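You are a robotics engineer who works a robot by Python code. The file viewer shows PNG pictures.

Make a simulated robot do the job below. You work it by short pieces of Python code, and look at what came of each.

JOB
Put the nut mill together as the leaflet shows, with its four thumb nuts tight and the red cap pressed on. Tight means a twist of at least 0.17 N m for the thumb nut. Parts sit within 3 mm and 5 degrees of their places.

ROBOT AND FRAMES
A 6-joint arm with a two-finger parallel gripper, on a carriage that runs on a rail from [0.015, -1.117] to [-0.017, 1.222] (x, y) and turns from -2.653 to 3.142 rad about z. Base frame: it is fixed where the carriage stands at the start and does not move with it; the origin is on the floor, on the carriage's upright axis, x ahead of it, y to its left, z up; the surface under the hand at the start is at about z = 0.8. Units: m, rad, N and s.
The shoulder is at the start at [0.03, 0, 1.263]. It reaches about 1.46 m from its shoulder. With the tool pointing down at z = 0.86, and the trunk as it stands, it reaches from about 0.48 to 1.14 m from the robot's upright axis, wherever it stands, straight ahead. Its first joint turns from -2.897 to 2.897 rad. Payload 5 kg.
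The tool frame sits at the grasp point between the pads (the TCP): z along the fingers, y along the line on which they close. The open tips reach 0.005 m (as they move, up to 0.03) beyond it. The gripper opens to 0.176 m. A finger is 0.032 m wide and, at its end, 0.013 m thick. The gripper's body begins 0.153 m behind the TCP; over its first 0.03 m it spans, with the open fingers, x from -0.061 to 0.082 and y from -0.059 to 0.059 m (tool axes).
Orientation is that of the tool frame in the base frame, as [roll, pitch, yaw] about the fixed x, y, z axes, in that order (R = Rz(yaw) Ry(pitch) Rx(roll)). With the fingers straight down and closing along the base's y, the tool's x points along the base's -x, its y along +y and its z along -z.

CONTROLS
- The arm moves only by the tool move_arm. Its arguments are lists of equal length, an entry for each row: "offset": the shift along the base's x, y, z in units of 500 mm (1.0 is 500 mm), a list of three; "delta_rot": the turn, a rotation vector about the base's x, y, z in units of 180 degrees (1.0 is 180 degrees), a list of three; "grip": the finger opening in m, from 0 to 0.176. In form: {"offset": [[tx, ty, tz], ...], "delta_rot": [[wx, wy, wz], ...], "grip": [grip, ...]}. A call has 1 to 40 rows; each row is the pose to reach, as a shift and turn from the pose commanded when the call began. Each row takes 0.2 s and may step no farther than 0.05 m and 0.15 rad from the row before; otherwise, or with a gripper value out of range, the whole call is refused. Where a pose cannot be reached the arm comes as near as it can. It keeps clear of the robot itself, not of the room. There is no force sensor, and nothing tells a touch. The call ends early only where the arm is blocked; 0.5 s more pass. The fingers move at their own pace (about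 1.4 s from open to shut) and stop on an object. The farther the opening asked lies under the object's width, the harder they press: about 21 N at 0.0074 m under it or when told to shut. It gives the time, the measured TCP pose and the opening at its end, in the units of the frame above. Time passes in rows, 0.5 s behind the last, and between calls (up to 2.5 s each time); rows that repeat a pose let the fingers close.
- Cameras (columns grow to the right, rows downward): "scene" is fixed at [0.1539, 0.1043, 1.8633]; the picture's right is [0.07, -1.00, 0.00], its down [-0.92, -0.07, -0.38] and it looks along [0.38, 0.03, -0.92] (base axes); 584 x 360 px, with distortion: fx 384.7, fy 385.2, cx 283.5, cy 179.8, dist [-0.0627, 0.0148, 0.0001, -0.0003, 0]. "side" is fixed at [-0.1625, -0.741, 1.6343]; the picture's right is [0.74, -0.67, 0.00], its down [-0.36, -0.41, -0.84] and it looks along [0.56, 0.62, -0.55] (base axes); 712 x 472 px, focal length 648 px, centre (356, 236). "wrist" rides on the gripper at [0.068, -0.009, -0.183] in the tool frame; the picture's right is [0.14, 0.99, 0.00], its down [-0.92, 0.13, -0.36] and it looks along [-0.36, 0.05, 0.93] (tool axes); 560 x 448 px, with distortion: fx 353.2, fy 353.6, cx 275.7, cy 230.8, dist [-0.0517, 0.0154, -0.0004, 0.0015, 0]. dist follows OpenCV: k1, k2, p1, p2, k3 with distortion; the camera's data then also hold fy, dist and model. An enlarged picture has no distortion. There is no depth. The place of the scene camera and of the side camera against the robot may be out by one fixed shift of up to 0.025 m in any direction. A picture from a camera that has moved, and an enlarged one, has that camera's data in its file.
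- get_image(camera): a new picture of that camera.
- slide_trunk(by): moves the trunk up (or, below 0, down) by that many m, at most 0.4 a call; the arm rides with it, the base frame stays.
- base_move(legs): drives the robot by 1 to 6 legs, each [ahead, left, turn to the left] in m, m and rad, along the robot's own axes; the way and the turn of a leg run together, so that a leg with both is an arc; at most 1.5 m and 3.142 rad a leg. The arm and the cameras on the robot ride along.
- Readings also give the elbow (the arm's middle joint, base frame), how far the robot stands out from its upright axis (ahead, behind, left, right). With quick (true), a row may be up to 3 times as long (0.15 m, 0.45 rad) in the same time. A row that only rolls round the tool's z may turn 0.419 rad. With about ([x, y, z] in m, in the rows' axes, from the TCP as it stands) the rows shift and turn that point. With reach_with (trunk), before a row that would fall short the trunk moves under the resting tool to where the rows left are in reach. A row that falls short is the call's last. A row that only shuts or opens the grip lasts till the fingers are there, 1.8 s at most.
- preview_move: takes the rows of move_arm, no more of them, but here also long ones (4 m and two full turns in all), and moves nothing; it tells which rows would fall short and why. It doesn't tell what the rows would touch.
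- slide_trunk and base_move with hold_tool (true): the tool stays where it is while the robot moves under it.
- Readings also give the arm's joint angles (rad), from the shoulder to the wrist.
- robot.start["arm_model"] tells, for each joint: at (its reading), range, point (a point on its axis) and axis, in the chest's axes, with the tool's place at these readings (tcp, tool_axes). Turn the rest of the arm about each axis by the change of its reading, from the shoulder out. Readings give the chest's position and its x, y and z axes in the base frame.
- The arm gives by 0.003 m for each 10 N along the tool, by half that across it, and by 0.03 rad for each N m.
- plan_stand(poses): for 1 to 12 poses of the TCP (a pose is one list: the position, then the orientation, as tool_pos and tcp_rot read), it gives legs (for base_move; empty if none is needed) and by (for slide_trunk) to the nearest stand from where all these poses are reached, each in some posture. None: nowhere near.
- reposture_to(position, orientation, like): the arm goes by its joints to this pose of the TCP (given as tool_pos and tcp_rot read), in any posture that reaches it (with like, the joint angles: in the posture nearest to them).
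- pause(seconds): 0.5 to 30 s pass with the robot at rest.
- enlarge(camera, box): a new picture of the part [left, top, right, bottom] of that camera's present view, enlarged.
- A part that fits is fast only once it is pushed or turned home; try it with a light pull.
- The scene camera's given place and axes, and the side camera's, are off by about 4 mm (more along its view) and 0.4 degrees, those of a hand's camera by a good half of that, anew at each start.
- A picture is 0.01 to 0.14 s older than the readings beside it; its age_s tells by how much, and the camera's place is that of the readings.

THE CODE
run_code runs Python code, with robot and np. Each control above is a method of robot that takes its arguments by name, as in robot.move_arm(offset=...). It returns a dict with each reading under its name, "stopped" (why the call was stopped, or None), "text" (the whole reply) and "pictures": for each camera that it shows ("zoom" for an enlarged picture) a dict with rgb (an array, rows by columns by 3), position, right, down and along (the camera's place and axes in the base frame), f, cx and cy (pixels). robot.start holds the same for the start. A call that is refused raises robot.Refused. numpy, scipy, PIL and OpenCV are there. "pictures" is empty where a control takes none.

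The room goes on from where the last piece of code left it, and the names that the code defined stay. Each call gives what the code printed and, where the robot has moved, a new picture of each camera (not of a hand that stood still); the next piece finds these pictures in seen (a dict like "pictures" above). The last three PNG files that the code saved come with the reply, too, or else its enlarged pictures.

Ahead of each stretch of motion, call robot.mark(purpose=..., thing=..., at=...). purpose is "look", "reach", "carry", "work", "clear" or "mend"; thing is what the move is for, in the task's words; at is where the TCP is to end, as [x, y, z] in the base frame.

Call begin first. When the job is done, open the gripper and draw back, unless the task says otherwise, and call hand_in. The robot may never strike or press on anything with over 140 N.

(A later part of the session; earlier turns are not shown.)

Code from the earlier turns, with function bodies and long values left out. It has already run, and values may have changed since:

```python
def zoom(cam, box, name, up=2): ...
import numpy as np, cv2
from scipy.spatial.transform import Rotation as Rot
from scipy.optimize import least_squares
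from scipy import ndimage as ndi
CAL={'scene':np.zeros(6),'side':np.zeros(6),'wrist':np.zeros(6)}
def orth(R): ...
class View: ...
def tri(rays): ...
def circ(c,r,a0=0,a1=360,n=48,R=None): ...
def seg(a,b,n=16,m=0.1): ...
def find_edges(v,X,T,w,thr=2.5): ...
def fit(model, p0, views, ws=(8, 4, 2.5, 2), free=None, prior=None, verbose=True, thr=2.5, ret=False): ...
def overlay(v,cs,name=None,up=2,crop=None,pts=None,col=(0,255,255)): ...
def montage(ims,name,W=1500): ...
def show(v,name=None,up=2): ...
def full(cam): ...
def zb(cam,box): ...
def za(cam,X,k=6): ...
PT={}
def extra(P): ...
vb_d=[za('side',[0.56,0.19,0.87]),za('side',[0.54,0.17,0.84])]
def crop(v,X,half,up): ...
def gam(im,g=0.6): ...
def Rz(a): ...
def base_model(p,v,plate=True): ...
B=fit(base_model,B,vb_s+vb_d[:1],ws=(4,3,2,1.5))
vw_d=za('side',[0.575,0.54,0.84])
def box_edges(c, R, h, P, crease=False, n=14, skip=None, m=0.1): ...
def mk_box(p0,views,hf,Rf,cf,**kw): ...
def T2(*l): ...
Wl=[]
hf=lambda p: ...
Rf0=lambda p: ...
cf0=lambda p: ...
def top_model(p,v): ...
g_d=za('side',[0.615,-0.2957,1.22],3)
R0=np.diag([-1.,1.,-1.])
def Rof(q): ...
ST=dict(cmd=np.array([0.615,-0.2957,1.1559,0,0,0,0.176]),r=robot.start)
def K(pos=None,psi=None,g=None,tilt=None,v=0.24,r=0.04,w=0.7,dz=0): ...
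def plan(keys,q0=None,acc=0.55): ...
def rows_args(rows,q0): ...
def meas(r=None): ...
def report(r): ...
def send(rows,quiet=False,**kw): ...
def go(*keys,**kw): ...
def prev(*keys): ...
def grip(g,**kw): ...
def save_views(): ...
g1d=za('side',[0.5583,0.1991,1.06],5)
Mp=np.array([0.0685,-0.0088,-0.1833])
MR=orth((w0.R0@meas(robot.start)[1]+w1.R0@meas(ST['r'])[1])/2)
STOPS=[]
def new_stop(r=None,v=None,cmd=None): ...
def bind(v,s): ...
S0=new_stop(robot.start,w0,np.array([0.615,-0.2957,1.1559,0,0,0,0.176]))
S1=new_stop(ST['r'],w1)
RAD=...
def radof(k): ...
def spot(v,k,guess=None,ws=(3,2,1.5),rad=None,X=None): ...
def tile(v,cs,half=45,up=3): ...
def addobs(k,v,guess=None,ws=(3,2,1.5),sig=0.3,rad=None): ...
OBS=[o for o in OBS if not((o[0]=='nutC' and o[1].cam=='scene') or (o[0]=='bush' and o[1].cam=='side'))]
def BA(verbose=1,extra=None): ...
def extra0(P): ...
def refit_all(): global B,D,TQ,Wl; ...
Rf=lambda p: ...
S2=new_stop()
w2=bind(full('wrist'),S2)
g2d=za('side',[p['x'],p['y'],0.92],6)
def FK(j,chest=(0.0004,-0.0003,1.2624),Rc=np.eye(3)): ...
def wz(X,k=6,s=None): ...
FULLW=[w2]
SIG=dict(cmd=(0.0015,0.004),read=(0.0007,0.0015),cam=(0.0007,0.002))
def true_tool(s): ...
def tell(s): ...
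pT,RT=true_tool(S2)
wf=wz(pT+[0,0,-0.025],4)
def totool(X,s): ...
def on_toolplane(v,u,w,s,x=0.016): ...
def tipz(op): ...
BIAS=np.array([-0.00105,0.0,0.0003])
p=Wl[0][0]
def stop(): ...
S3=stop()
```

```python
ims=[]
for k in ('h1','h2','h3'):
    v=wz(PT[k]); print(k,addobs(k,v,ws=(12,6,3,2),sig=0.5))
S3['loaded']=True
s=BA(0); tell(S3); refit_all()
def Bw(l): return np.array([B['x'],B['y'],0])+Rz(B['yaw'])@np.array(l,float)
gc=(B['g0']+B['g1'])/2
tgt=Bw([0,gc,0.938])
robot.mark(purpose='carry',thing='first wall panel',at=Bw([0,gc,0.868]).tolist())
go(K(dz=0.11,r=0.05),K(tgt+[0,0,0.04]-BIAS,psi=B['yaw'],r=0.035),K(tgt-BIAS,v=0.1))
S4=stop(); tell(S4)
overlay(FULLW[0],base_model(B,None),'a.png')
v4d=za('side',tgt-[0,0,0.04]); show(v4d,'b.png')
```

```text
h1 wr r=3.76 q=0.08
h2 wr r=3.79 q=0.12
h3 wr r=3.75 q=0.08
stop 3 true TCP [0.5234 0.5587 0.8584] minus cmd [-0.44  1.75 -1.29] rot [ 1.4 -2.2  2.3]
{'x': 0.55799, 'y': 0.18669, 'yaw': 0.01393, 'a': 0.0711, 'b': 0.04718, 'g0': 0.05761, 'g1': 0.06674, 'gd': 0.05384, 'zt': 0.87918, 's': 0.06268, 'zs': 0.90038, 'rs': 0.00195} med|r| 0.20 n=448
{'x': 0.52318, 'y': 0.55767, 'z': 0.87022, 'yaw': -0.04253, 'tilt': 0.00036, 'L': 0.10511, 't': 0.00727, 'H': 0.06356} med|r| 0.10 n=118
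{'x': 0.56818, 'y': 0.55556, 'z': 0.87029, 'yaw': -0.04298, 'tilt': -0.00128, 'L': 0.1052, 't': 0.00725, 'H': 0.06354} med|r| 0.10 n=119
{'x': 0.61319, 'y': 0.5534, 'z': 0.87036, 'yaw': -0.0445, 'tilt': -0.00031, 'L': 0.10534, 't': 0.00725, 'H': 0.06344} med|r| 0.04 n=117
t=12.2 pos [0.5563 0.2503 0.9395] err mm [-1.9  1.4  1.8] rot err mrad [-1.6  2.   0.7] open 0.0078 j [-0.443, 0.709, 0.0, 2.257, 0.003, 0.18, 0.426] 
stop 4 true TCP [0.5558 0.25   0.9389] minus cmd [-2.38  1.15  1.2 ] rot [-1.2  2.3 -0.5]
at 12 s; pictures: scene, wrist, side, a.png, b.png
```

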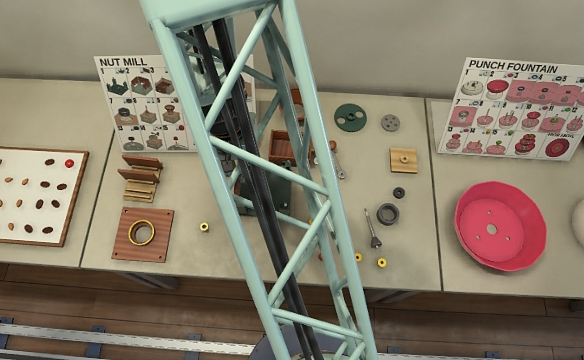

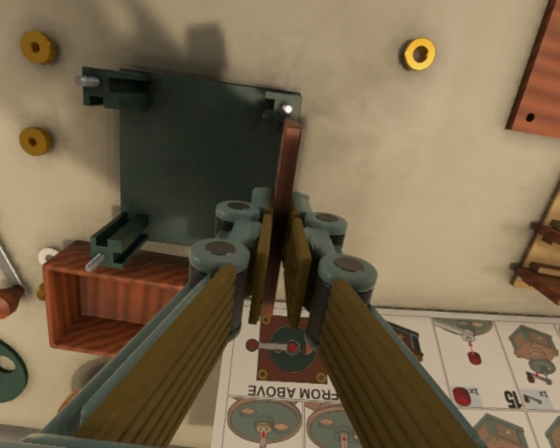

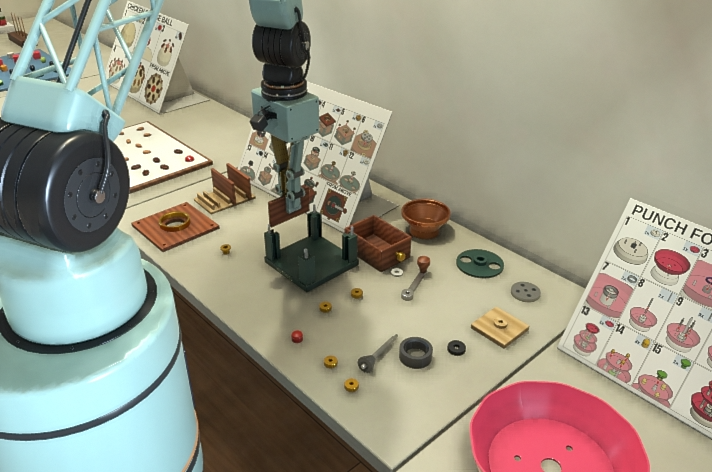

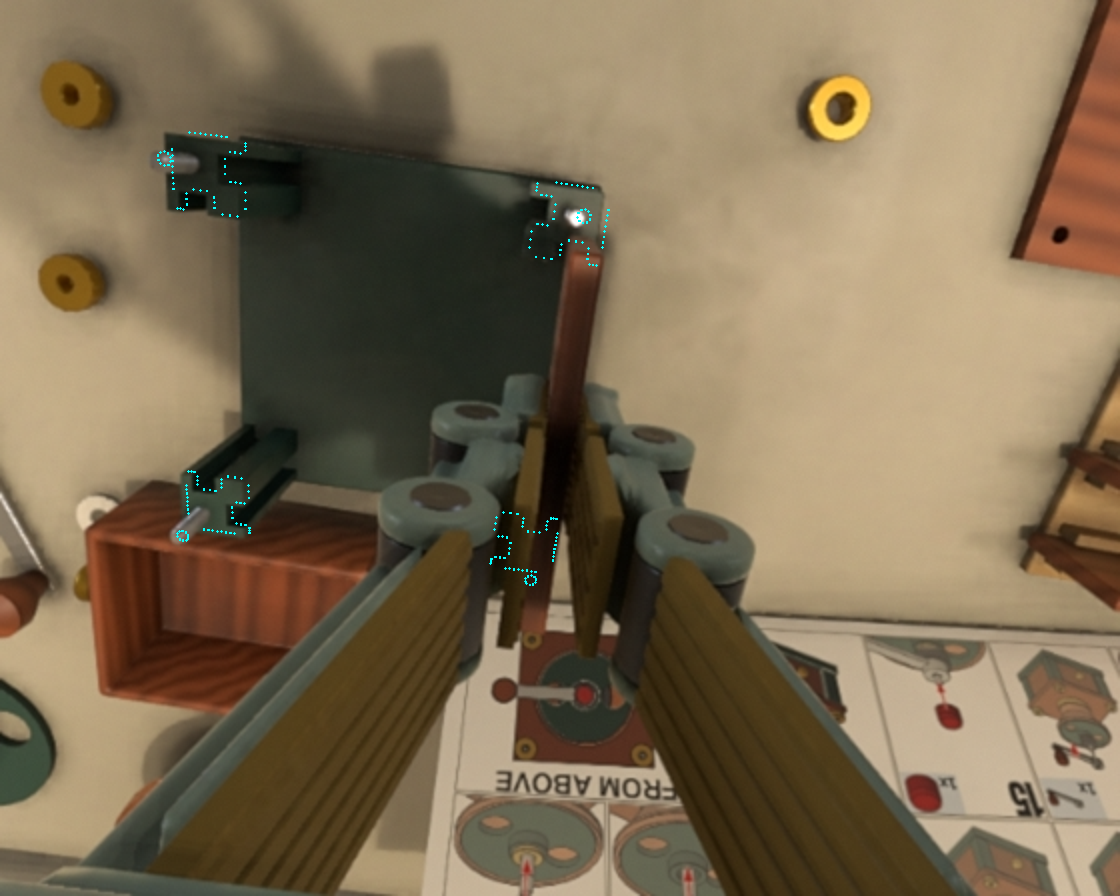

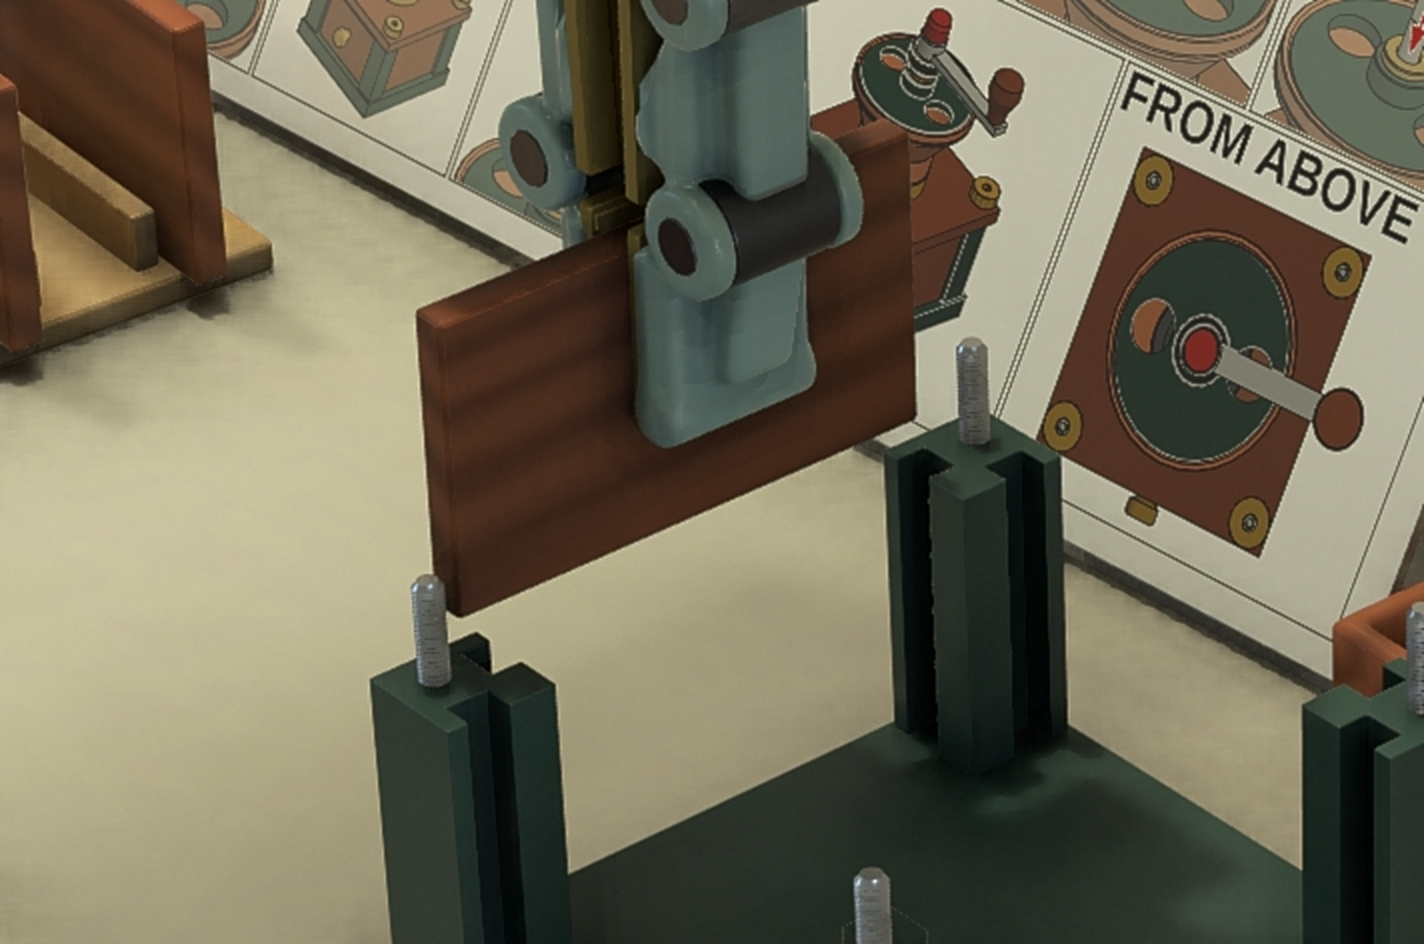

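```python
def hough(v,cs,rng=30):
    X=np.concatenate([c[0] for c in cs]); T=np.concatenate([c[1] for c in cs])
    p=v.proj(X); q=v.proj(X+T*1e-4)-p; q/=np.linalg.norm(q,axis=1)[:,None]+1e-12; n=np.stack([q[:,1],-q[:,0]],-1)
    im=ndi.gaussian_filter(v.sm(),(0.8,0.8,0)); gy,gx=np.gradient(im,axis=(0,1)); H,W=im.shape[:2]
    o=np.arange(-rng,rng+1); sc=np.zeros((len(o),len(o)))
    for (u,w),nn in zip(p,n):
        iu=np.clip(int(u)+o,0,W-1); iw=np.clip(int(w)+o,0,H-1)
        g=np.linalg.norm(gx[np.ix_(iw,iu)]*nn[0]+gy[np.ix_(iw,iu)]*nn[1],axis=-1); sc+=np.sqrt(g)
    j,i=np.unravel_index(sc.argmax(),sc.shape); return np.array([o[i],o[j]],float)
RAD.update(nut=0.0041,bush=0.0062,h=0.00372,washer=0.0053)
def autoobs(keys,rng=30,sig=0.5):
    for k in keys:
        v=wz(PT[k])
        if v is None: continue
        o=hough(v,[circ(PT[k],radof(k),n=40)],rng)
        print(k,o,addobs(k,v,v.proj(PT[k])+o,ws=(3,2,1.5),sig=sig))
ims=[]; autoobs(['studFL','studFR','studBR','nutA','nutB','bush','h2']); montage([i.resize((200,200)) for i in ims],'a.png')
S4['loaded']=True
s=BA(1)
for s in STOPS: tell(s)
refit_all()
```

```text
studFL [-22.   6.] wr r=2.02 q=0.09
studFR [-25.   7.] wr r=1.98 q=0.09
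studBR [-20.   8.] wr r=2.00 q=0.06
nutA [-16.   5.] wr r=4.17 q=0.08
nutB [-19.   5.] wr r=4.19 q=0.06
bush [-13.   3.] wr r=6.18 q=0.05
h2 [-11.   3.] wr r=3.77 q=0.06
scene [ 4.07 -6.52  9.1  -2.22  2.22  1.97] +- [1.2 1.5 2.6 1.  1.  1.3]
side [ 8.57 -2.29  8.73 -2.38 -3.94  5.11] +- [1.8 2.4 2.1 0.6 1.2 0.9]
wrist [-1.01 -0.7  -1.05 -1.37  3.34 -2.24] +- [0.6 1.1 2.5 1.  1.  1.4]
stop 0 true-cmd [-0.3 -0.8 -0.8 -0.3 -0.7 -0.6] read-true [0.2 0.6 0.8 1.3 0.1 1. ] cam-true [-0.3 -0.5 -0.4 -0.8  1.2 -0.4]
stop 1 true-cmd [ 0.1 -1.1 -1.1 -0.1  0.6  2.6] read-true [ 0.7  0.  -0.4 -1.  -0.4 -2.3] cam-true [ 1.5 -0.5  0.1  1.1 -1.6 -0.9]
stop 2 true-cmd [ 0.7  2.7  1.2 -3.9 -1.6  3.7] read-true [-0.8  0.5 -0.2  0.9 -0.3  1.6] cam-true [ 0.   0.4  0.1 -1.2  0.6 -0.8]
stop 3 true-cmd [0.6 1.1 1.5 1.2 1.1 2.9] read-true [ 0.  -1.1  0.3  0.4 -0.1  2.4] cam-true [ 0.1 -0.1  0.6 -2.4 -0.1 -1.3]
stop 4 true-cmd [ 2.1 -1.5 -1.4 -2.4  1.1 -0.7] read-true [-0.1  1.  -0.8  0.2 -0.2  1.8] cam-true [-0.6 -0.3 -0.1 -0.6 -0.4 -1.7]
stop 0 true TCP [ 0.614  -0.296   1.1564] minus cmd [-1.04 -0.35  0.45] rot [ 0.9  0.4 -0.3]
stop 1 true TCP [0.5591 0.1989 1.0307] minus cmd [-0.86 -1.13  0.67] rot [-1.  -1.1  2.2]
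stop 2 true TCP [0.5201 0.5599 0.9296] minus cmd [-1.26  2.1  -0.45] rot [-3.9 -0.2  4. ]
stop 3 true TCP [0.5232 0.5587 0.8588] minus cmd [-0.57  1.74 -0.93] rot [ 1.4 -1.9  2.3]
stop 4 true TCP [0.5556 0.2503 0.9383] minus cmd [-2.57  1.45  0.63] rot [-1.2  2.3 -1. ]
{'x': 0.55672, 'y': 0.18579, 'yaw': 0.01332, 'a': 0.07092, 'b': 0.04706, 'g0': 0.05746, 'g1': 0.06656, 'gd': 0.0537, 'zt': 0.88116, 's': 0.06252, 'zs': 0.9023, 'rs': 0.00194} med|r| 0.20 n=448
{'x': 0.52228, 'y': 0.55586, 'z': 0.87212, 'yaw': -0.04317, 'tilt': 0.00011, 'L': 0.10485, 't': 0.00725, 'H': 0.06339} med|r| 0.10 n=118
{'x': 0.56718, 'y': 0.55373, 'z': 0.87218, 'yaw': -0.04363, 'tilt': -0.00152, 'L': 0.10494, 't': 0.00722, 'H': 0.06337} med|r| 0.10 n=119
{'x': 0.61208, 'y': 0.55155, 'z': 0.87225, 'yaw': -0.04518, 'tilt': -0.00049, 'L': 0.10508, 't': 0.00723, 'H': 0.06327} med|r| 0.05 n=117
at 12 s; pictures: a.png
```

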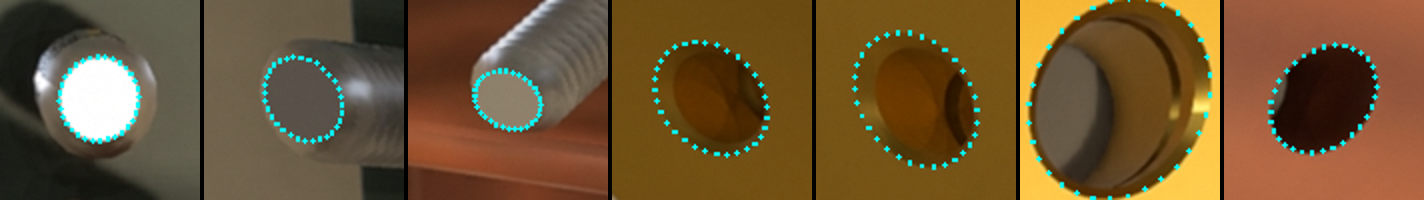

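```python
def wallR(p): return Rz(p['yaw'])@Rot.from_euler('x',p['tilt']).as_matrix()@Rot.from_euler('y',p['pitch']).as_matrix()
def fit_held_wall(s,vd,name='a.png',off=(0.0,0.0,-0.0125)):
    pT,RT=true_tool(s); top=pT+RT@np.array(off); psi=np.arctan2(-RT[1,0],-RT[0,0])
    p=dict(x=top[0],y=top[1],z=top[2],yaw=psi,tilt=0.,pitch=0.,L=0.1050,t=0.00725,H=0.0634,tw=0.0079,Lw=0.1053)
    wn=wz(top+RT@[0.05,0,0.01],5,s); wfar=wz(top+RT@[-0.045,0,0],6,s)
    hf=lambda p:[p['L']/2,p['t']/2,p['H']/2]; cf=lambda p:np.array([p['x'],p['y'],p['z']])-wallR(p)[:,2]*p['H']/2
    ms=mk_box(p,[vd],hf,wallR,cf,n=40)
    def mod(p,v):
        if v is vd: return ms(p,v)
        R=wallR(p); c=np.array([p['x'],p['y'],p['z']-0.0004]); h=p['tw']/2; L=p['Lw']/2
        if v is wn: return [seg(c+R@[-L,sy*h,0],c+R@[-0.025,sy*h,0],14) for sy in(1,-1)]+[seg(c+R@[-L,-h,-p['H']],c+R@[-L,h,-p['H']],8,0.2)]
        return [seg(c+R@[L,sy*h,0],c+R@[0.03,sy*h,0],10) for sy in(1,-1)]+[seg(c+R@[L,-h,0],c+R@[L,h,0],8,0.2)]
    vs=[vd,wn,wfar]
    p=fit(mod,p,vs,ws=(14,8,4,2.5,2),free=['x','y','z','yaw','tilt','pitch','tw'],prior={'tilt':(0,0.02),'pitch':(0,0.02)})
    montage([overlay(v,mod(p,v),crop=60) for v in vs],name,1700)
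    R=wallR(p); c=np.array([p['x'],p['y'],p['z']])
    for e in (-1,1):
        print(' end',e,'bottom in base frame mm',np.round(Rz(B['yaw']).T@(c+R@[e*0.0526,0,-p['H']]-Bw([0,0,B['zt']]))*1000,2))
    print(' top centre in tool',np.round(totool(c,s)*1000,2),' groove centre',(B['g0']+B['g1'])*500,'yaw err',p['yaw']-B['yaw'])
    return p
pw=fit_held_wall(S4,v4d)
```

```text
{'x': 0.55127, 'y': 0.24956, 'z': 0.95375, 'yaw': 0.01392, 'tilt': 0.05003, 'pitch': -0.02297, 'tw': 0.00885} med|r| 0.22 n=163
 end -1 bottom in base frame mm [-55.73  67.04   8.08]
 end 1 bottom in base frame mm [49.44 66.98 10.5 ]
 top centre in tool [  4.38  -0.72 -15.41]  groove centre 62.01017297403838 yaw err 0.0006043875735881263
at 12 s; pictures: a.png
```

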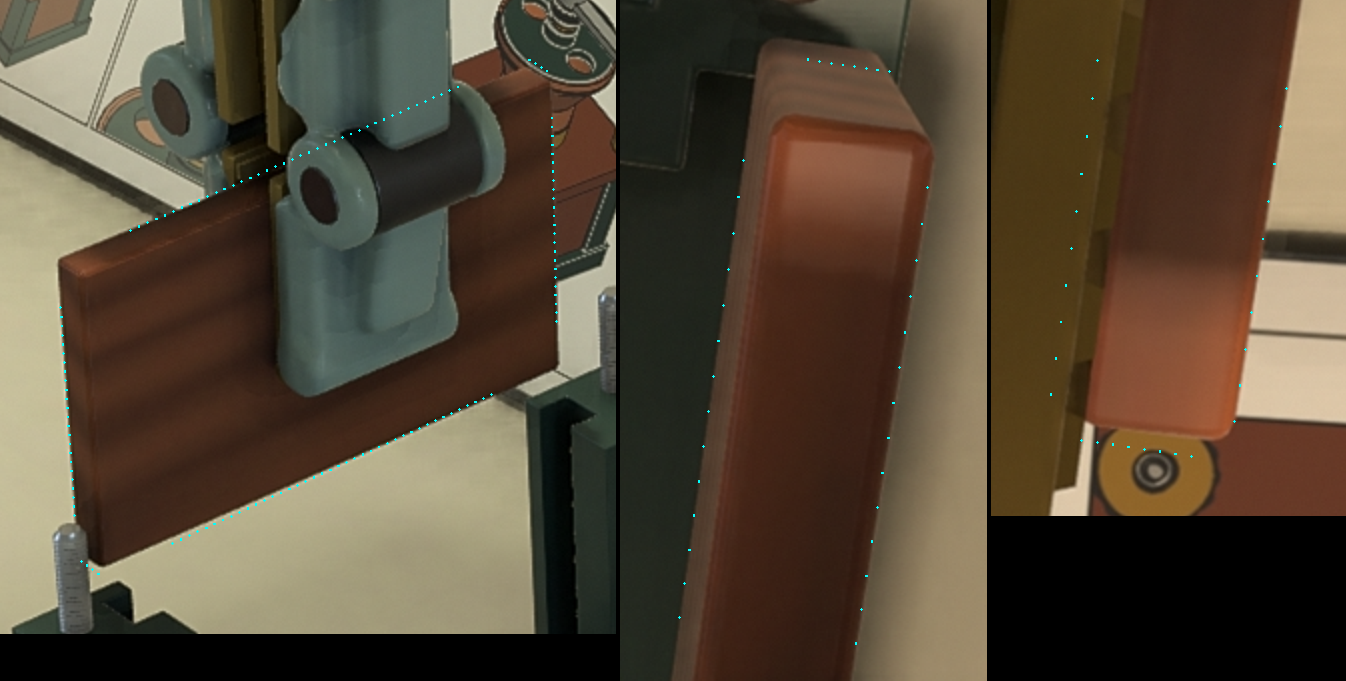

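```python
def mk_rbox(p0,views,hf,Rf,cf,rbf,n=30,skip=None,m=0.12):
    h0=np.array(hf(p0))-rbf(p0)
    E={id(v):box_edges(cf(p0),Rf(p0),h0,v.pose()[0],n=n,skip=skip) for v in views}
    def model(p,v):
        c=cf(p); R=Rf(p); k=(np.array(hf(p))-rbf(p))/h0; P=v.pose()[0]; out=[]
        for A,Bq,nn in E[id(v)]:
            a=c+R@(A*k); b=c+R@(Bq*k); N=np.cross(b-a,a-P); N/=np.linalg.norm(N)
            if N@((a+b)/2-c)<0: N=-N
            out.append(seg(a+N*rbf(p),b+N*rbf(p),max(nn,6),m))
        return out
    return model
whf=lambda p:[p['L']/2,p['t']/2,p['H']/2]; wcf=lambda p:np.array([p['x'],p['y'],p['z']])-wallR(p)[:,2]*p['H']/2
def fit_held_wall(s,vd,name='a.png',off=(0.0028,0.0,-0.0135),ws=(5,3,2,1.5)):
    pT,RT=true_tool(s); top=pT+RT@np.array(off); psi=np.arctan2(-RT[1,0],-RT[0,0])
    p=dict(x=top[0],y=top[1],z=top[2],yaw=psi,tilt=0.,pitch=0.,L=0.1056,t=0.0080,H=0.064,rb=0.001)
    wn=wz(top+RT@[0.05,0,0.01],5,s); wfar=wz(top+RT@[-0.045,0,0],6,s); vs=[vd,wn,wfar]
    m0=mk_rbox(p,vs,whf,wallR,wcf,lambda p:p['rb'],n=90,m=0.03)
    keep={}
    for v in vs:
        cs=m0(p,v); keep[id(v)]=[]
        for X,T in cs:
            L=(X-top)@RT
            keep[id(v)].append((abs(L[:,0])>0.03)|((L[:,2]>0.05)&(v is vd)) if v is vd else ((L[:,0]>0.025) if v is wn else ((L[:,0]<-0.03)&(L[:,2]<0.005)&(L[:,1]>-0.003))))
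    mod=lambda p,v:[(X[k],T[k]) for (X,T),k in zip(m0(p,v),keep[id(v)])]
    for v in vs: print(v.cam,hough(v,mod(p,v),12),end='; ')
    p=fit(mod,p,vs,ws=ws,free=['x','y','z','yaw','tilt','pitch','t','L','H'],prior={'tilt':(0,0.01),'pitch':(0,0.01),'t':(0.008,0.0001),'L':(0.1056,0.0002),'H':(0.064,0.0002)})
    montage([overlay(v,mod(p,v),crop=60) for v in vs],name,1700)
    R=wallR(p); c=np.array([p['x'],p['y'],p['z']])
    for e in (-1,1):
        print(' end',e,'bottom in base frame mm',np.round(Rz(B['yaw']).T@(c+R@[e*p['L']/2,0,-p['H']]-Bw([0,0,B['zt']]))*1000,2))
    print(' top centre in tool',np.round(totool(c,s)*1000,2),' groove centre',(B['g0']+B['g1'])*500,'yaw err',p['yaw']-B['yaw'])
    return p
pw=fit_held_wall(S4,v4d,ws=(8,5,3,2,1.5))
```

```text
side [-4. -9.]; wrist [ 5. -8.]; wrist [ 0. -4.]; {'x': 0.55151, 'y': 0.25007, 'z': 0.95317, 'yaw': 0.01447, 'tilt': 0.01354, 'pitch': -0.00139, 't': 0.00802, 'L': 0.1053, 'H': 0.06533} med|r| 0.10 n=281
 end -1 bottom in base frame mm [-56.91  65.17   6.62]
 end 1 bottom in base frame mm [48.39 65.29  6.76]
 top centre in tool [  4.13  -0.21 -14.83]  groove centre 62.01017297403838 yaw err 0.0011524962963641704
at 12 s; pictures: a.png
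```

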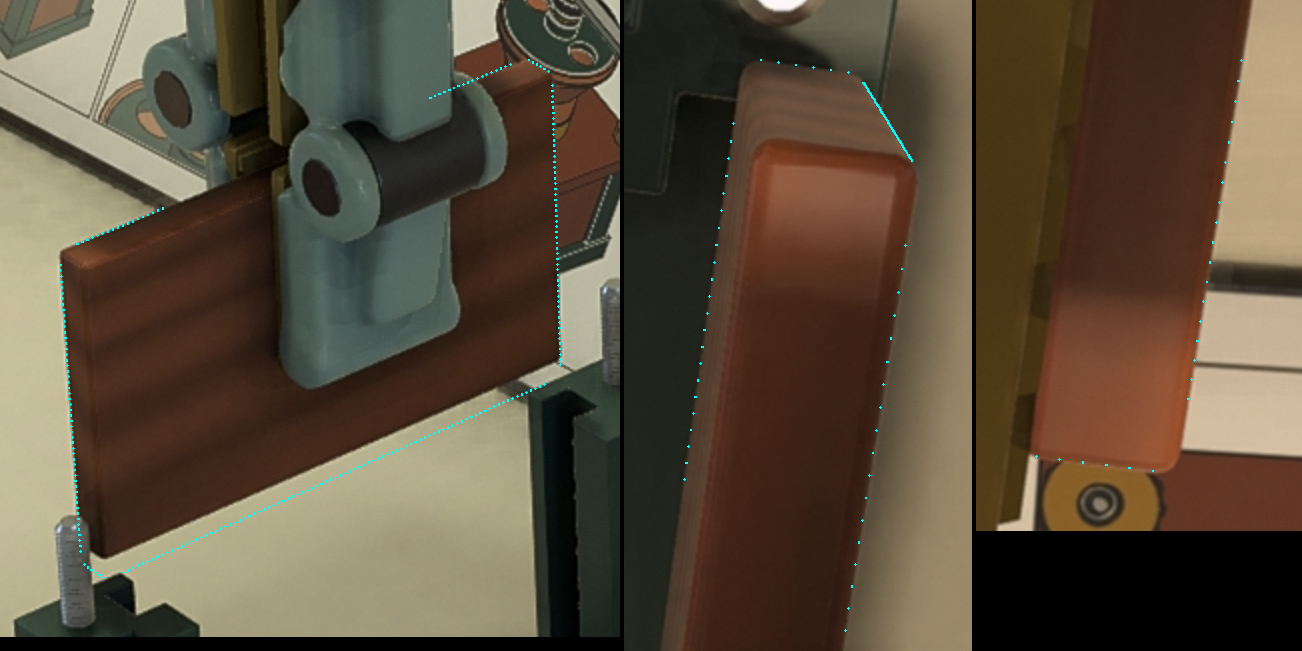

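```python
WD=dict(L=0.1053,t=0.0080,H=0.0610)
def fit_held_wall(s,vd,name='a.png',off=(0.0041,-0.0002,-0.0148),ws=(5,3,2,1.5),sdH=0.0002):
    pT,RT=true_tool(s); top=pT+RT@np.array(off); psi=np.arctan2(-RT[1,0],-RT[0,0])
    p=dict(x=top[0],y=top[1],z=top[2],yaw=psi,tilt=0.,pitch=0.,rb=0.001,**WD)
    wn=wz(top+RT@[0.05,0,0.01],5,s); wfar=wz(top+RT@[-0.045,0,0],6,s); vs=[vd,wn,wfar]
    m0=mk_rbox(p,vs,whf,wallR,wcf,lambda p:p['rb'],n=70,m=0.03)
    keep={}
    for v in vs:
        cs=m0(p,v); keep[id(v)]=[]
        for X,T in cs:
            L=(X-top)@RT
            keep[id(v)].append((abs(L[:,0])>0.03)|(L[:,2]>0.05) if v is vd else ((L[:,0]>0.025) if v is wn else ((L[:,0]<-0.03)&(L[:,2]<0.005)&(L[:,1]>-0.003))))
    mod=lambda p,v:[(X[k],T[k]) for (X,T),k in zip(m0(p,v),keep[id(v)])]
    for v in vs: print(v.cam,hough(v,mod(p,v),14),end='; ')
    p=fit(mod,p,vs,ws=ws,free=['x','y','z','yaw','tilt','pitch','t','L','H'],prior={'tilt':(0,0.01),'pitch':(0,0.01),'t':(0.008,0.0001),'L':(WD['L'],0.0002),'H':(WD['H'],sdH)})
    montage([overlay(v,mod(p,v),crop=60) for v in vs],name,1700)
    R=wallR(p); c=np.array([p['x'],p['y'],p['z']])
    for e in (-1,1):
        print(' end',e,'bottom in base frame mm',np.round(Rz(B['yaw']).T@(c+R@[e*p['L']/2,0,-p['H']]-Bw([0,0,B['zt']]))*1000,2))
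    print(' top centre in tool',np.round(totool(c,s)*1000,2),' groove centre',(B['g0']+B['g1'])*500,'yaw err',p['yaw']-B['yaw'])
    return p
pw=fit_held_wall(S4,v4d,ws=(6,4,3,2,1.5),sdH=0.003)
# height of the base plate's top, from the foot of the back left post
for z in (0.817,0.818,0.819,0.820): print(z,vb_d[0].proj(Bw([B['b'],B['b'],z]))*2)
```

```text
side [-1.  0.]; wrist [5. 3.]; wrist [1. 1.]; {'x': 0.5516, 'y': 0.25014, 'z': 0.95311, 'yaw': 0.01468, 'tilt': 0.01063, 'pitch': 0.00226, 't': 0.00791, 'L': 0.10544, 'H': 0.06109} med|r| 0.09 n=284
 end -1 bottom in base frame mm [-57.12  64.99  10.98]
 end 1 bottom in base frame mm [48.32 65.14 10.75]
 top centre in tool [  4.04  -0.14 -14.77]  groove centre 62.01017297403838 yaw err 0.0013588006351239017
0.817 [746.4707 531.6679]
0.818 [746.3203 527.276 ]
0.819 [746.1698 522.8808]
0.82 [746.0192 518.4824]
at 12 s; pictures: a.png
```

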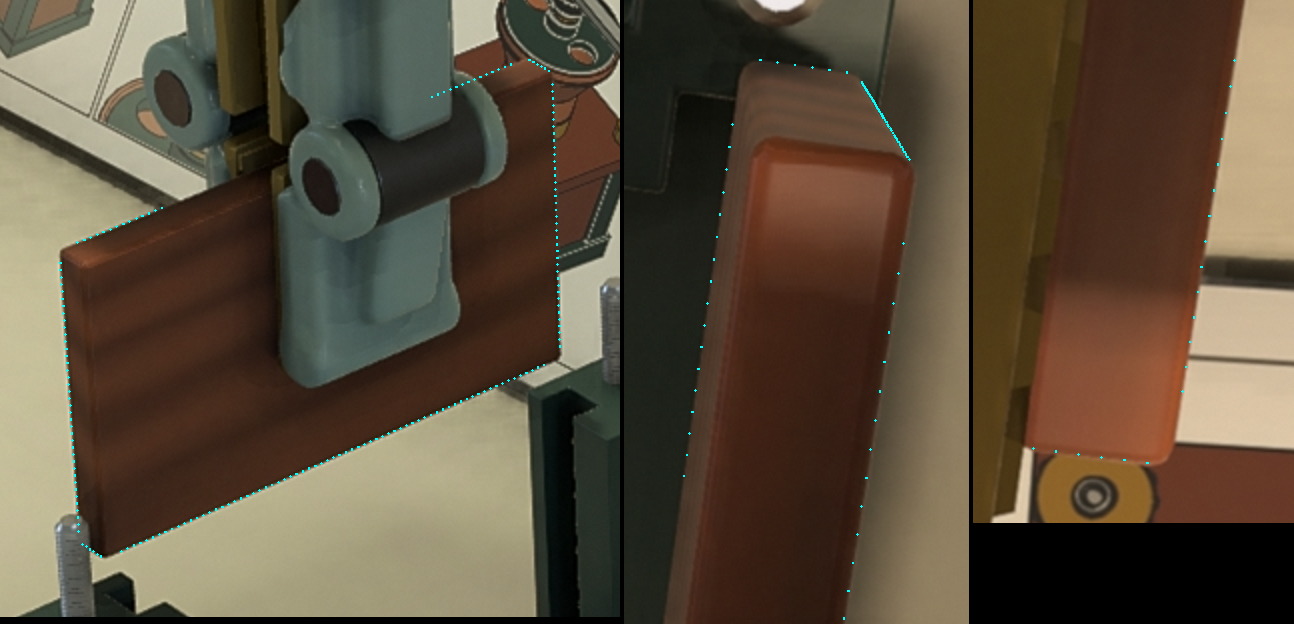

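```python
WD=dict(L=0.1054,t=0.00795,H=0.0611)
def locate(keys,s=None,rng=30,montage_name=None,sig=0.5):
    # camera pose of this stop from known points (map stays fixed)
    s=s or STOPS[-1]; global ims; ims=[]; n0=len(OBS); txt=[]
    for k in keys:
        v=wz(PT[k])
        if v is None: continue
        o=hough(v,[circ(PT[k],radof(k),n=40)],rng); txt.append(k+':'+addobs(k,v,v.proj(PT[k])+o,ws=(3,2,1.5),sig=sig))
    ob=OBS[n0:]; d0=s['dP'].copy(); s['dP'][:]=0; sg=lambda k: np.repeat(SIG[k],3)
    f=lambda w: np.concatenate([(o[1].proj(PT[o[0]],CAL['wrist']+w)-o[2:4])/o[4] for o in ob]+[(w-s['n_read'])/sg('read'),(w-s['n_cam'])/sg('cam')])
    r=least_squares(f,d0,x_scale=1e-3,loss='cauchy',f_scale=2); s['dP'][:]=r.x
    e=np.abs(r.fun[:2*len(ob)]).reshape(-1,2).max(1)*sig
    print('locate',[(o[0],round(x,1)) for o,x in zip(ob,e)],[t for t in txt if t.endswith('X')])
    OBS[n0:]=[o for o,x in zip(ob,e) if x<2.5]
    if montage_name: montage([i.resize((200,200)) for i in ims],montage_name)
    tell(s)
def rel(d,**kw): return K(ST['cmd'][:3]+np.array(d,float),**kw)
go(rel(Rz(B['yaw'])@[0.0044,-0.0029,-0.008],v=0.04))
S5=stop(); S5['loaded']=True; locate(['studFL','studFR','studBR','nutA','nutB','bush','h2'])
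pw=fit_held_wall(S5,za('side',ST['cmd'][:3]-[0,0,0.04]))
```

```text
t=13.1 pos [0.5611 0.2456 0.9289] err mm [-1.5 -0.4 -0.8] rot err mrad [-1.6  2.   0.7] open 0.0078 j [-0.433, 0.724, 0.0, 2.251, 0.007, 0.168, 0.414] 
locate [('studFL', np.float64(0.1)), ('studFR', np.float64(0.2)), ('studBR', np.float64(0.3)), ('nutA', np.float64(0.2)), ('nutB', np.float64(0.2)), ('bush', np.float64(0.2)), ('h2', np.float64(0.1))] []
stop 5 true TCP [0.5603 0.2467 0.9297] minus cmd [-2.28  0.68 -0.01] rot [-0.3  2.1 -1.7]
side [0. 0.]; wrist [5. 4.]; wrist [1. 1.]; {'x': 0.55646, 'y': 0.24654, 'z': 0.94395, 'yaw': 0.01417, 'tilt': 0.01129, 'pitch': 0.00198, 't': 0.0079, 'L': 0.1057, 'H': 0.06111} med|r| 0.13 n=288
 end -1 bottom in base frame mm [-52.43  61.4    1.8 ]
 end 1 bottom in base frame mm [53.28 61.49  1.59]
 top centre in tool [  3.91  -0.11 -14.25]  groove centre 62.01017297403838 yaw err 0.000854195390667431
at 13 s; pictures: scene, wrist, side, a.png
```

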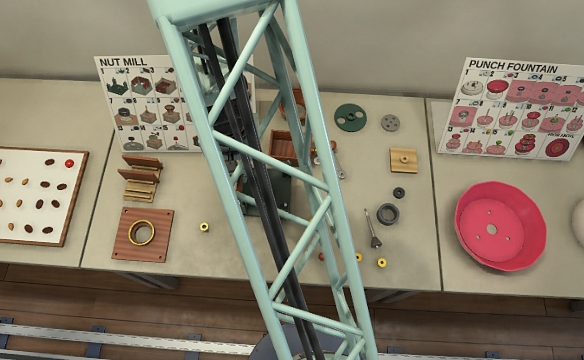

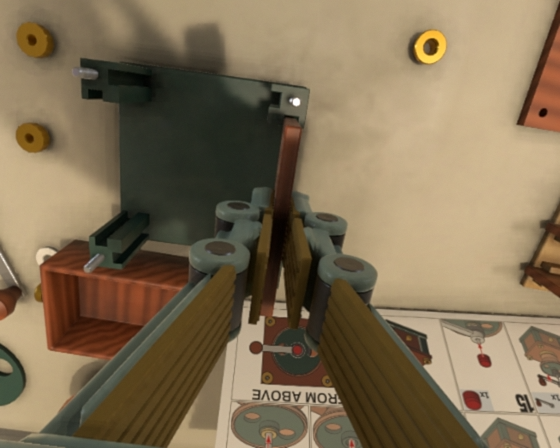

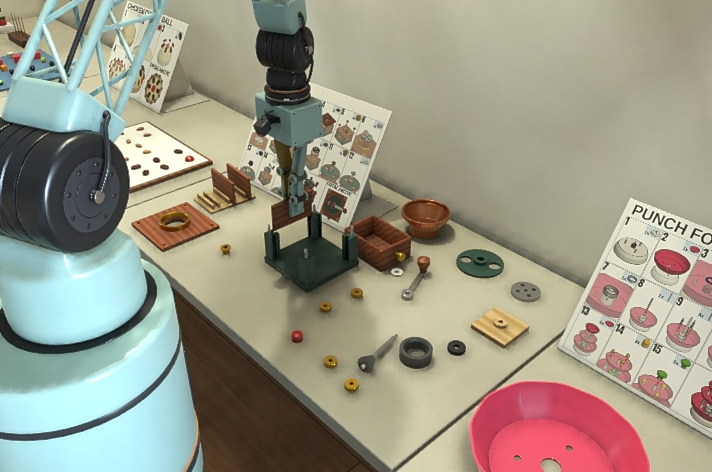

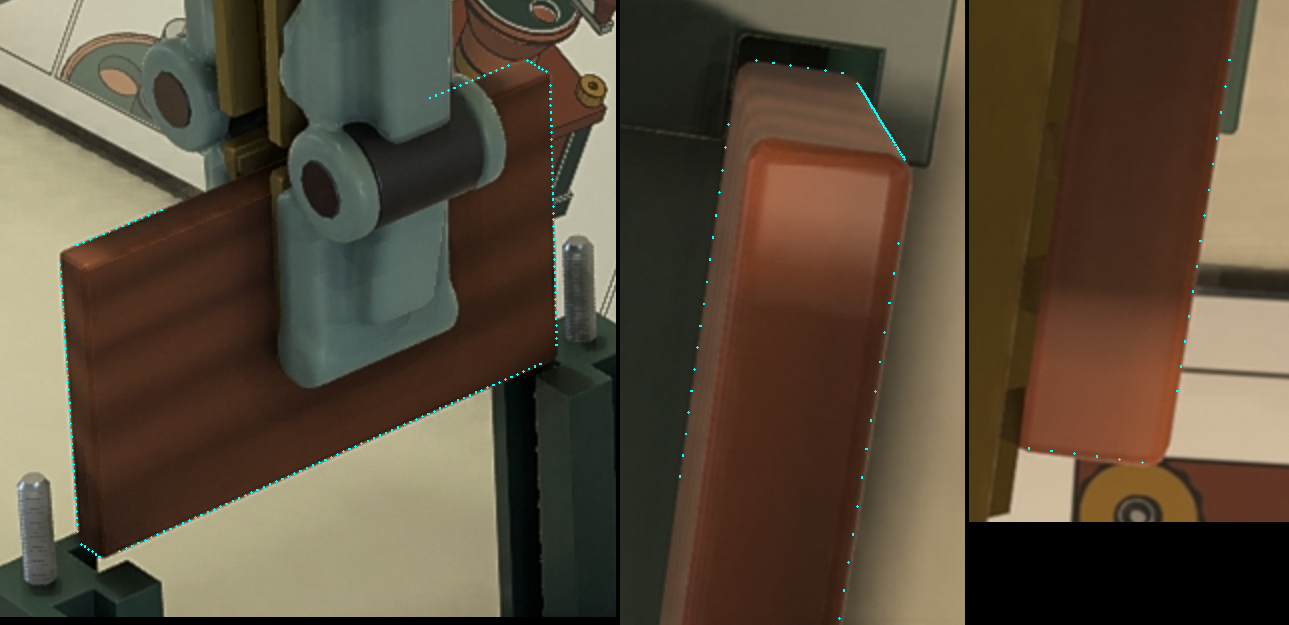

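```python
r=go(rel(Rz(B['yaw'])@[-0.0003,0.0006,-0.0008],v=0.02,r=0.001),rel(Rz(B['yaw'])@[-0.0003,0.0007,-0.010],v=0.025))
S6=stop(); S6['loaded']=True; locate(['studFL','studFR','studBR','nutA','nutB','bush','h2'])
v=za('side',ST['cmd'][:3]-[0,0,0.04]); pT,RT=true_tool(S6)
montage([show(v,up=1),show(wz(pT+RT@[0.054,0,0],5),up=1)],'a.png')
```

```text
t=14.1 pos [0.5602 0.2479 0.9194] err mm [-2.1  1.2 -0.3] rot err mrad [-1.7  9.   0.7] open 0.0078 j [-0.435, 0.742, 0.0, 2.244, 0.012, 0.164, 0.408] 
locate [('studFL', np.float64(0.2)), ('studFR', np.float64(0.2)), ('studBR', np.float64(0.1)), ('nutA', np.float64(0.1)), ('nutB', np.float64(0.1)), ('bush', np.float64(0.4)), ('h2', np.float64(0.2))] []
stop 6 true TCP [0.5606 0.2478 0.92  ] minus cmd [-1.72  1.06  0.26] rot [-1.9  7.6 -1.6]
at 14 s; pictures: scene, wrist, side, a.png
```

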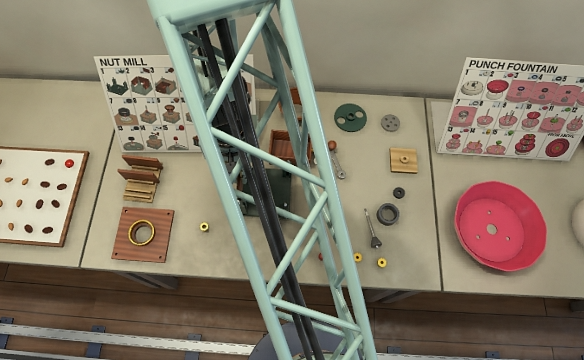

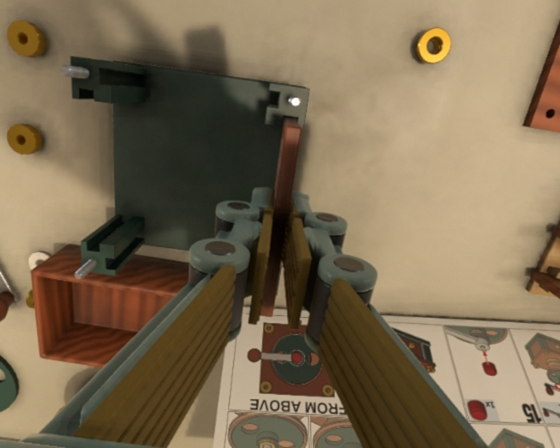

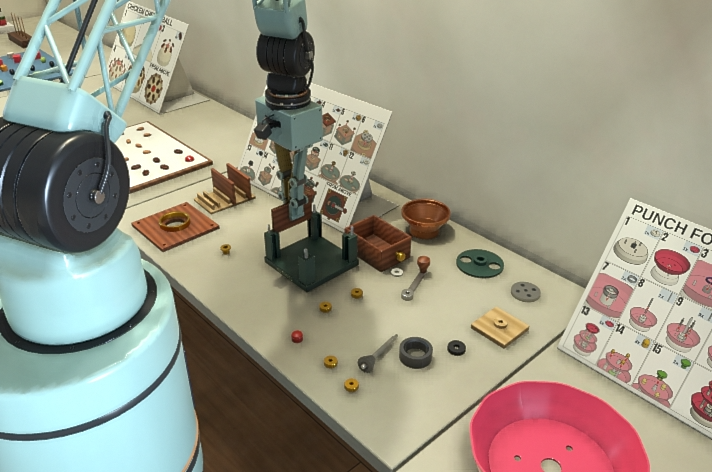

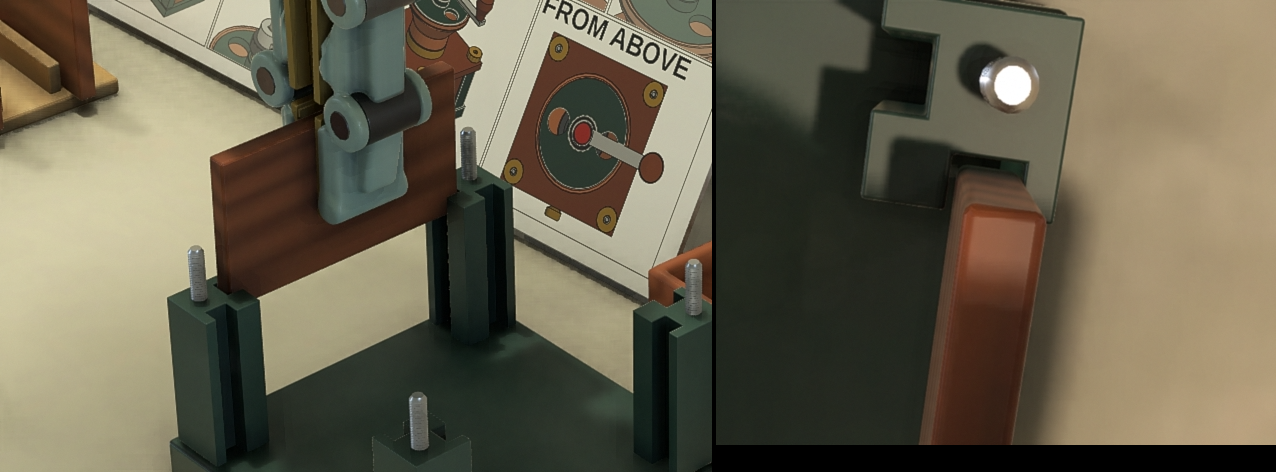

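```python
r=go(rel([-0.0003,0,-0.045],v=0.07,r=0.004),rel([-0.0003,0,-0.0525],v=0.025))
p=Wl[1][0]
robot.mark(purpose='clear',thing='first wall panel',at=(ST['cmd'][:3]+[0,0,0.09]).tolist())
grip(0.026)
go(K(dz=0.075,v=0.2))  if False else None
robot.mark(purpose='reach',thing='second wall panel',at=[p['x'],p['y'],0.86])
g2=np.array([p['x'],p['y']-0.0015,0.8595])-BIAS
go(K(dz=0.10,r=0.04),K(g2+[0,0,0.10],psi=np.pi/2+p['yaw'],r=0.04),K(g2+[0,0,0.05],v=0.15))
S7=stop(); locate(['h2','h1'])
vs=za('side',[0.575,0.54,0.84]); 
montage([overlay(vs,Wl[1][1](Wl[1][0],vw_d)+Wl[2][1](Wl[2][0],vw_d),up=1),show(za('side',[0.556,0.2,0.86]),up=1)],'a.png')
print(np.round(totool(np.array([p['x'],p['y'],p['z']]),S7)*1000,1))
```

```text
t=15.5 pos [0.56   0.2487 0.8687] err mm [-2.   2.   1.5] rot err mrad [ 0.6  2.  -1.3] open 0.0078 j [-0.435, 0.829, 0.0, 2.244, 0.016, 0.068, 0.407] 
t=16.2 pos [0.5601 0.2488 0.8688] err mm [-1.9  2.1  1.6] rot err mrad [-0.6  2.   0.7] open 0.026 j [-0.435, 0.829, 0.0, 2.244, 0.017, 0.068, 0.405] 
t=20.1 pos [0.5688 0.5526 0.9104] err mm [0.6 0.4 1.2] rot err mrad [1.  0.4 1.4] open 0.026 j [-0.798, 0.871, 0.0, 1.82, 0.002, 0.45, -0.731] 
locate [('h2', np.float64(0.1)), ('h1', np.float64(0.1))] []
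stop 7 true TCP [0.5681 0.5536 0.9105] minus cmd [-0.16  1.35  1.28] rot [0.9 0.4 1.2]
[-0.1  0.9 38.3]
at 20 s; pictures: scene, wrist, side, a.png
```

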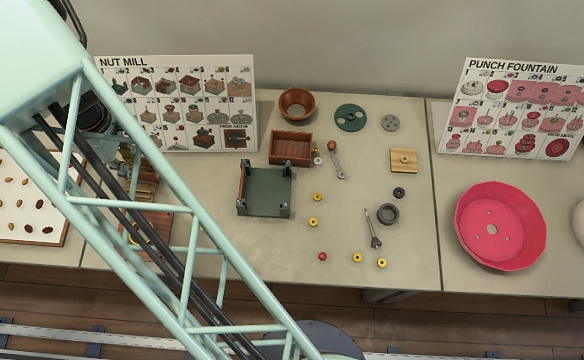

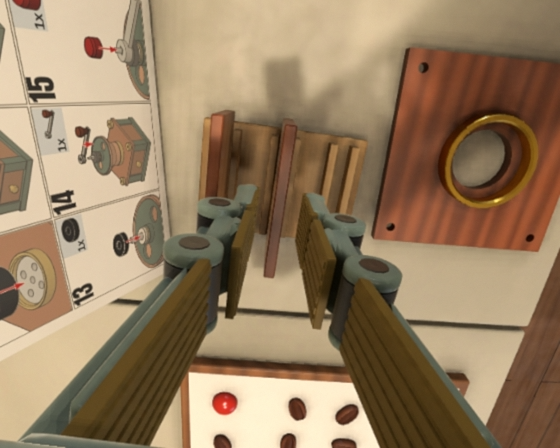

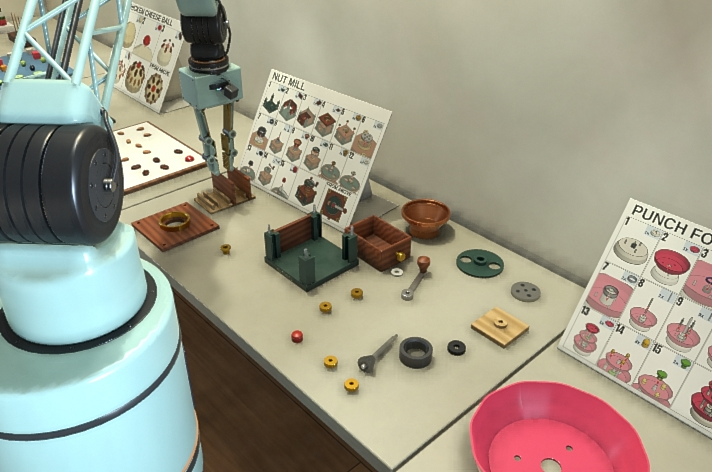

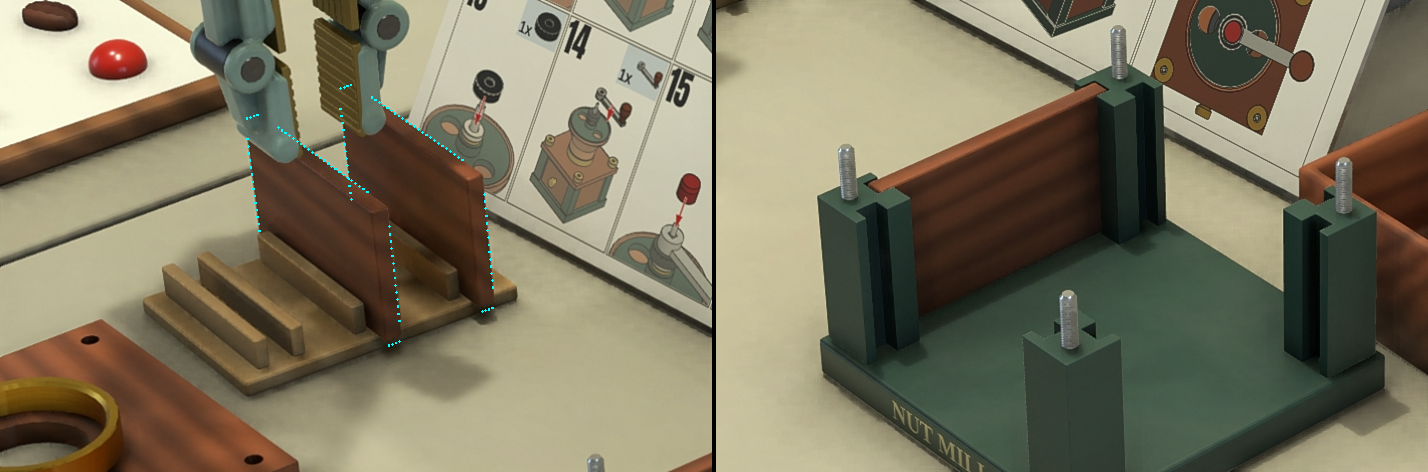

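```python
def IK(p,R,chest,j0=(0,0.7,0,2.2,0,0.3,0)):
    idx=[0,1,3,4,5,6]; j0=np.array(j0,float); j0[0]=-np.arctan2(p[1]-chest[1],p[0]-chest[0])
    def f(x):
        j=j0.copy(); j[idx]=x; q,Q=FK(j,chest); return np.r_[q-p,0.3*Rot.from_matrix(Q@R.T).as_rotvec(),1e-4*x[3]]
    r=least_squares(f,j0[idx]); j=j0.copy(); j[idx]=r.x; return j,np.abs(r.fun[:6]).max()
for y0,pts in ((0,[(0.556,0.124,0.868),(0.556,0.124,0.98),(0.41,0.186,0.87),(0.44,0.186,0.87),(0.44,0.186,0.95),(0.477,0.043,0.83),(0.494,0.123,0.92),(0.405,0.52,0.84)]),(0.54,[(0.823,-0.187,0.83),(0.833,-0.06,0.9),(0.438,0.347,0.83),(0.438,0.347,0.95),(0.494,0.249,0.92),(0.556,0.186,1.06),(0.383,0.013,0.83)])):
    for p_ in pts:
        print(y0,p_,[ (lambda j,e:(round(j[3],2),round(j[5],2),'' if e<1e-4 else 'X'))(*IK(np.array(p_),R0,(0,y0,1.2624+dz))) for dz in (0,-0.12,-0.22)])
```

```text
0 (0.556, 0.124, 0.868) [(np.float64(2.34), np.float64(-0.02), ''), (np.float64(2.34), np.float64(0.2), ''), (np.float64(2.3), np.float64(0.41), '')]
0 (0.556, 0.124, 0.98) [(np.float64(2.35), np.float64(0.18), ''), (np.float64(2.29), np.float64(0.44), ''), (np.float64(2.21), np.float64(0.66), '')]
0 (0.41, 0.186, 0.87) [(np.float64(2.59), np.float64(-0.28), ''), (np.float64(2.59), np.float64(0.0), ''), (np.float64(2.54), np.float64(0.28), '')]
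0 (0.44, 0.186, 0.87) [(np.float64(2.53), np.float64(-0.21), ''), (np.float64(2.53), np.float64(0.05), ''), (np.float64(2.48), np.float64(0.31), '')]
0 (0.44, 0.186, 0.95) [(np.float64(2.54), np.float64(-0.04), ''), (np.float64(2.5), np.float64(0.26), ''), (np.float64(2.41), np.float64(0.52), '')]
0 (0.477, 0.043, 0.83) [(np.float64(2.52), np.float64(-0.29), ''), (np.float64(2.54), np.float64(-0.05), ''), (np.float64(2.51), np.float64(0.2), '')]
0 (0.494, 0.123, 0.92) [(np.float64(2.48), np.float64(-0.05), ''), (np.float64(2.45), np.float64(0.22), ''), (np.float64(2.39), np.float64(0.47), '')]
0 (0.405, 0.52, 0.84) [(np.float64(2.12), np.float64(0.13), ''), (np.float64(2.13), np.float64(0.31), ''), (np.float64(2.1), np.float64(0.48), '')]
0.54 (0.823, -0.187, 0.83) [(np.float64(0.73), np.float64(1.05), ''), (np.float64(0.76), np.float64(1.15), ''), (np.float64(0.71), np.float64(1.27), '')]
0.54 (0.833, -0.06, 0.9) [(np.float64(1.11), np.float64(0.89), ''), (np.float64(1.1), np.float64(1.02), ''), (np.float64(1.04), np.float64(1.15), '')]
0.54 (0.438, 0.347, 0.83) [(np.float64(2.52), np.float64(-0.28), ''), (np.float64(2.54), np.float64(-0.04), ''), (np.float64(2.51), np.float64(0.21), '')]
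0.54 (0.438, 0.347, 0.95) [(np.float64(2.54), np.float64(-0.04), ''), (np.float64(2.49), np.float64(0.26), ''), (np.float64(2.41), np.float64(0.52), '')]
0.54 (0.494, 0.249, 0.92) [(np.float64(2.33), np.float64(0.08), ''), (np.float64(2.31), np.float64(0.32), ''), (np.float64(2.25), np.float64(0.53), '')]
0.54 (0.556, 0.186, 1.06) [(np.float64(2.12), np.float64(0.47), ''), (np.float64(2.04), np.float64(0.7), ''), (np.float64(1.94), np.float64(0.9), '')]
0.54 (0.383, 0.013, 0.83) [(np.float64(2.13), np.float64(0.11), ''), (np.float64(2.14), np.float64(0.28), ''), (np.float64(2.12), np.float64(0.45), '')]
at 20 s; pictures: none, as the robot has not moved
```

```python
robot.mark(purpose='reach',thing='second wall panel',at=[p['x'],p['y'],0.86])
r=robot.slide_trunk(by=-0.22,hold_tool=True); ST['r']=r; report(r); print(r['text'])
S8=stop(); locate(['h2','h1'])
print(np.round(totool(np.array([p['x'],p['y'],p['z']]),S8)*1000,1))
```

```text
t=23.8 pos [0.5686 0.5535 0.9114] err mm [0.4 1.3 2.2] rot err mrad [2.  0.3 1.4] open 0.026 j [-0.799, 0.614, 0.0, 1.756, 0.0, 0.771, -0.73] 
time: 23.8
tool_pos: [0.5686, 0.5535, 0.9114]
tcp_rot: [-3.142, 0.002, -1.613]
opening: 0.026
joint angles: [-0.799, 0.614, 0.0, 1.756, 0.0, 0.771, -0.73]
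elbow: [0.3169, 0.2914, 1.5516]
trunk travel left (down, up): [-0.01, 0.34]
robot x, y, heading: [0.0004, -0.0004, 0.002]
stands out: [0.639, 0.247, 1.454, 1.349]
chest position: [-0.0002, -0.0005, 1.0438]
chest axes: [[1.0, 0.0, 0.0001], [0.0, 1.0, 0.0001], [-0.0001, -0.0001, 1.0]]
locate [('h2', np.float64(0.1)), ('h1', np.float64(0.1))] []
stop 8 true TCP [0.5677 0.5537 0.9112] minus cmd [-0.53  1.44  1.97] rot [1.7 0.1 0.6]
[ 0.   0.5 39. ]
at 24 s; pictures: scene, wrist, side, 171_zoom.png, 172_zoom.png
```

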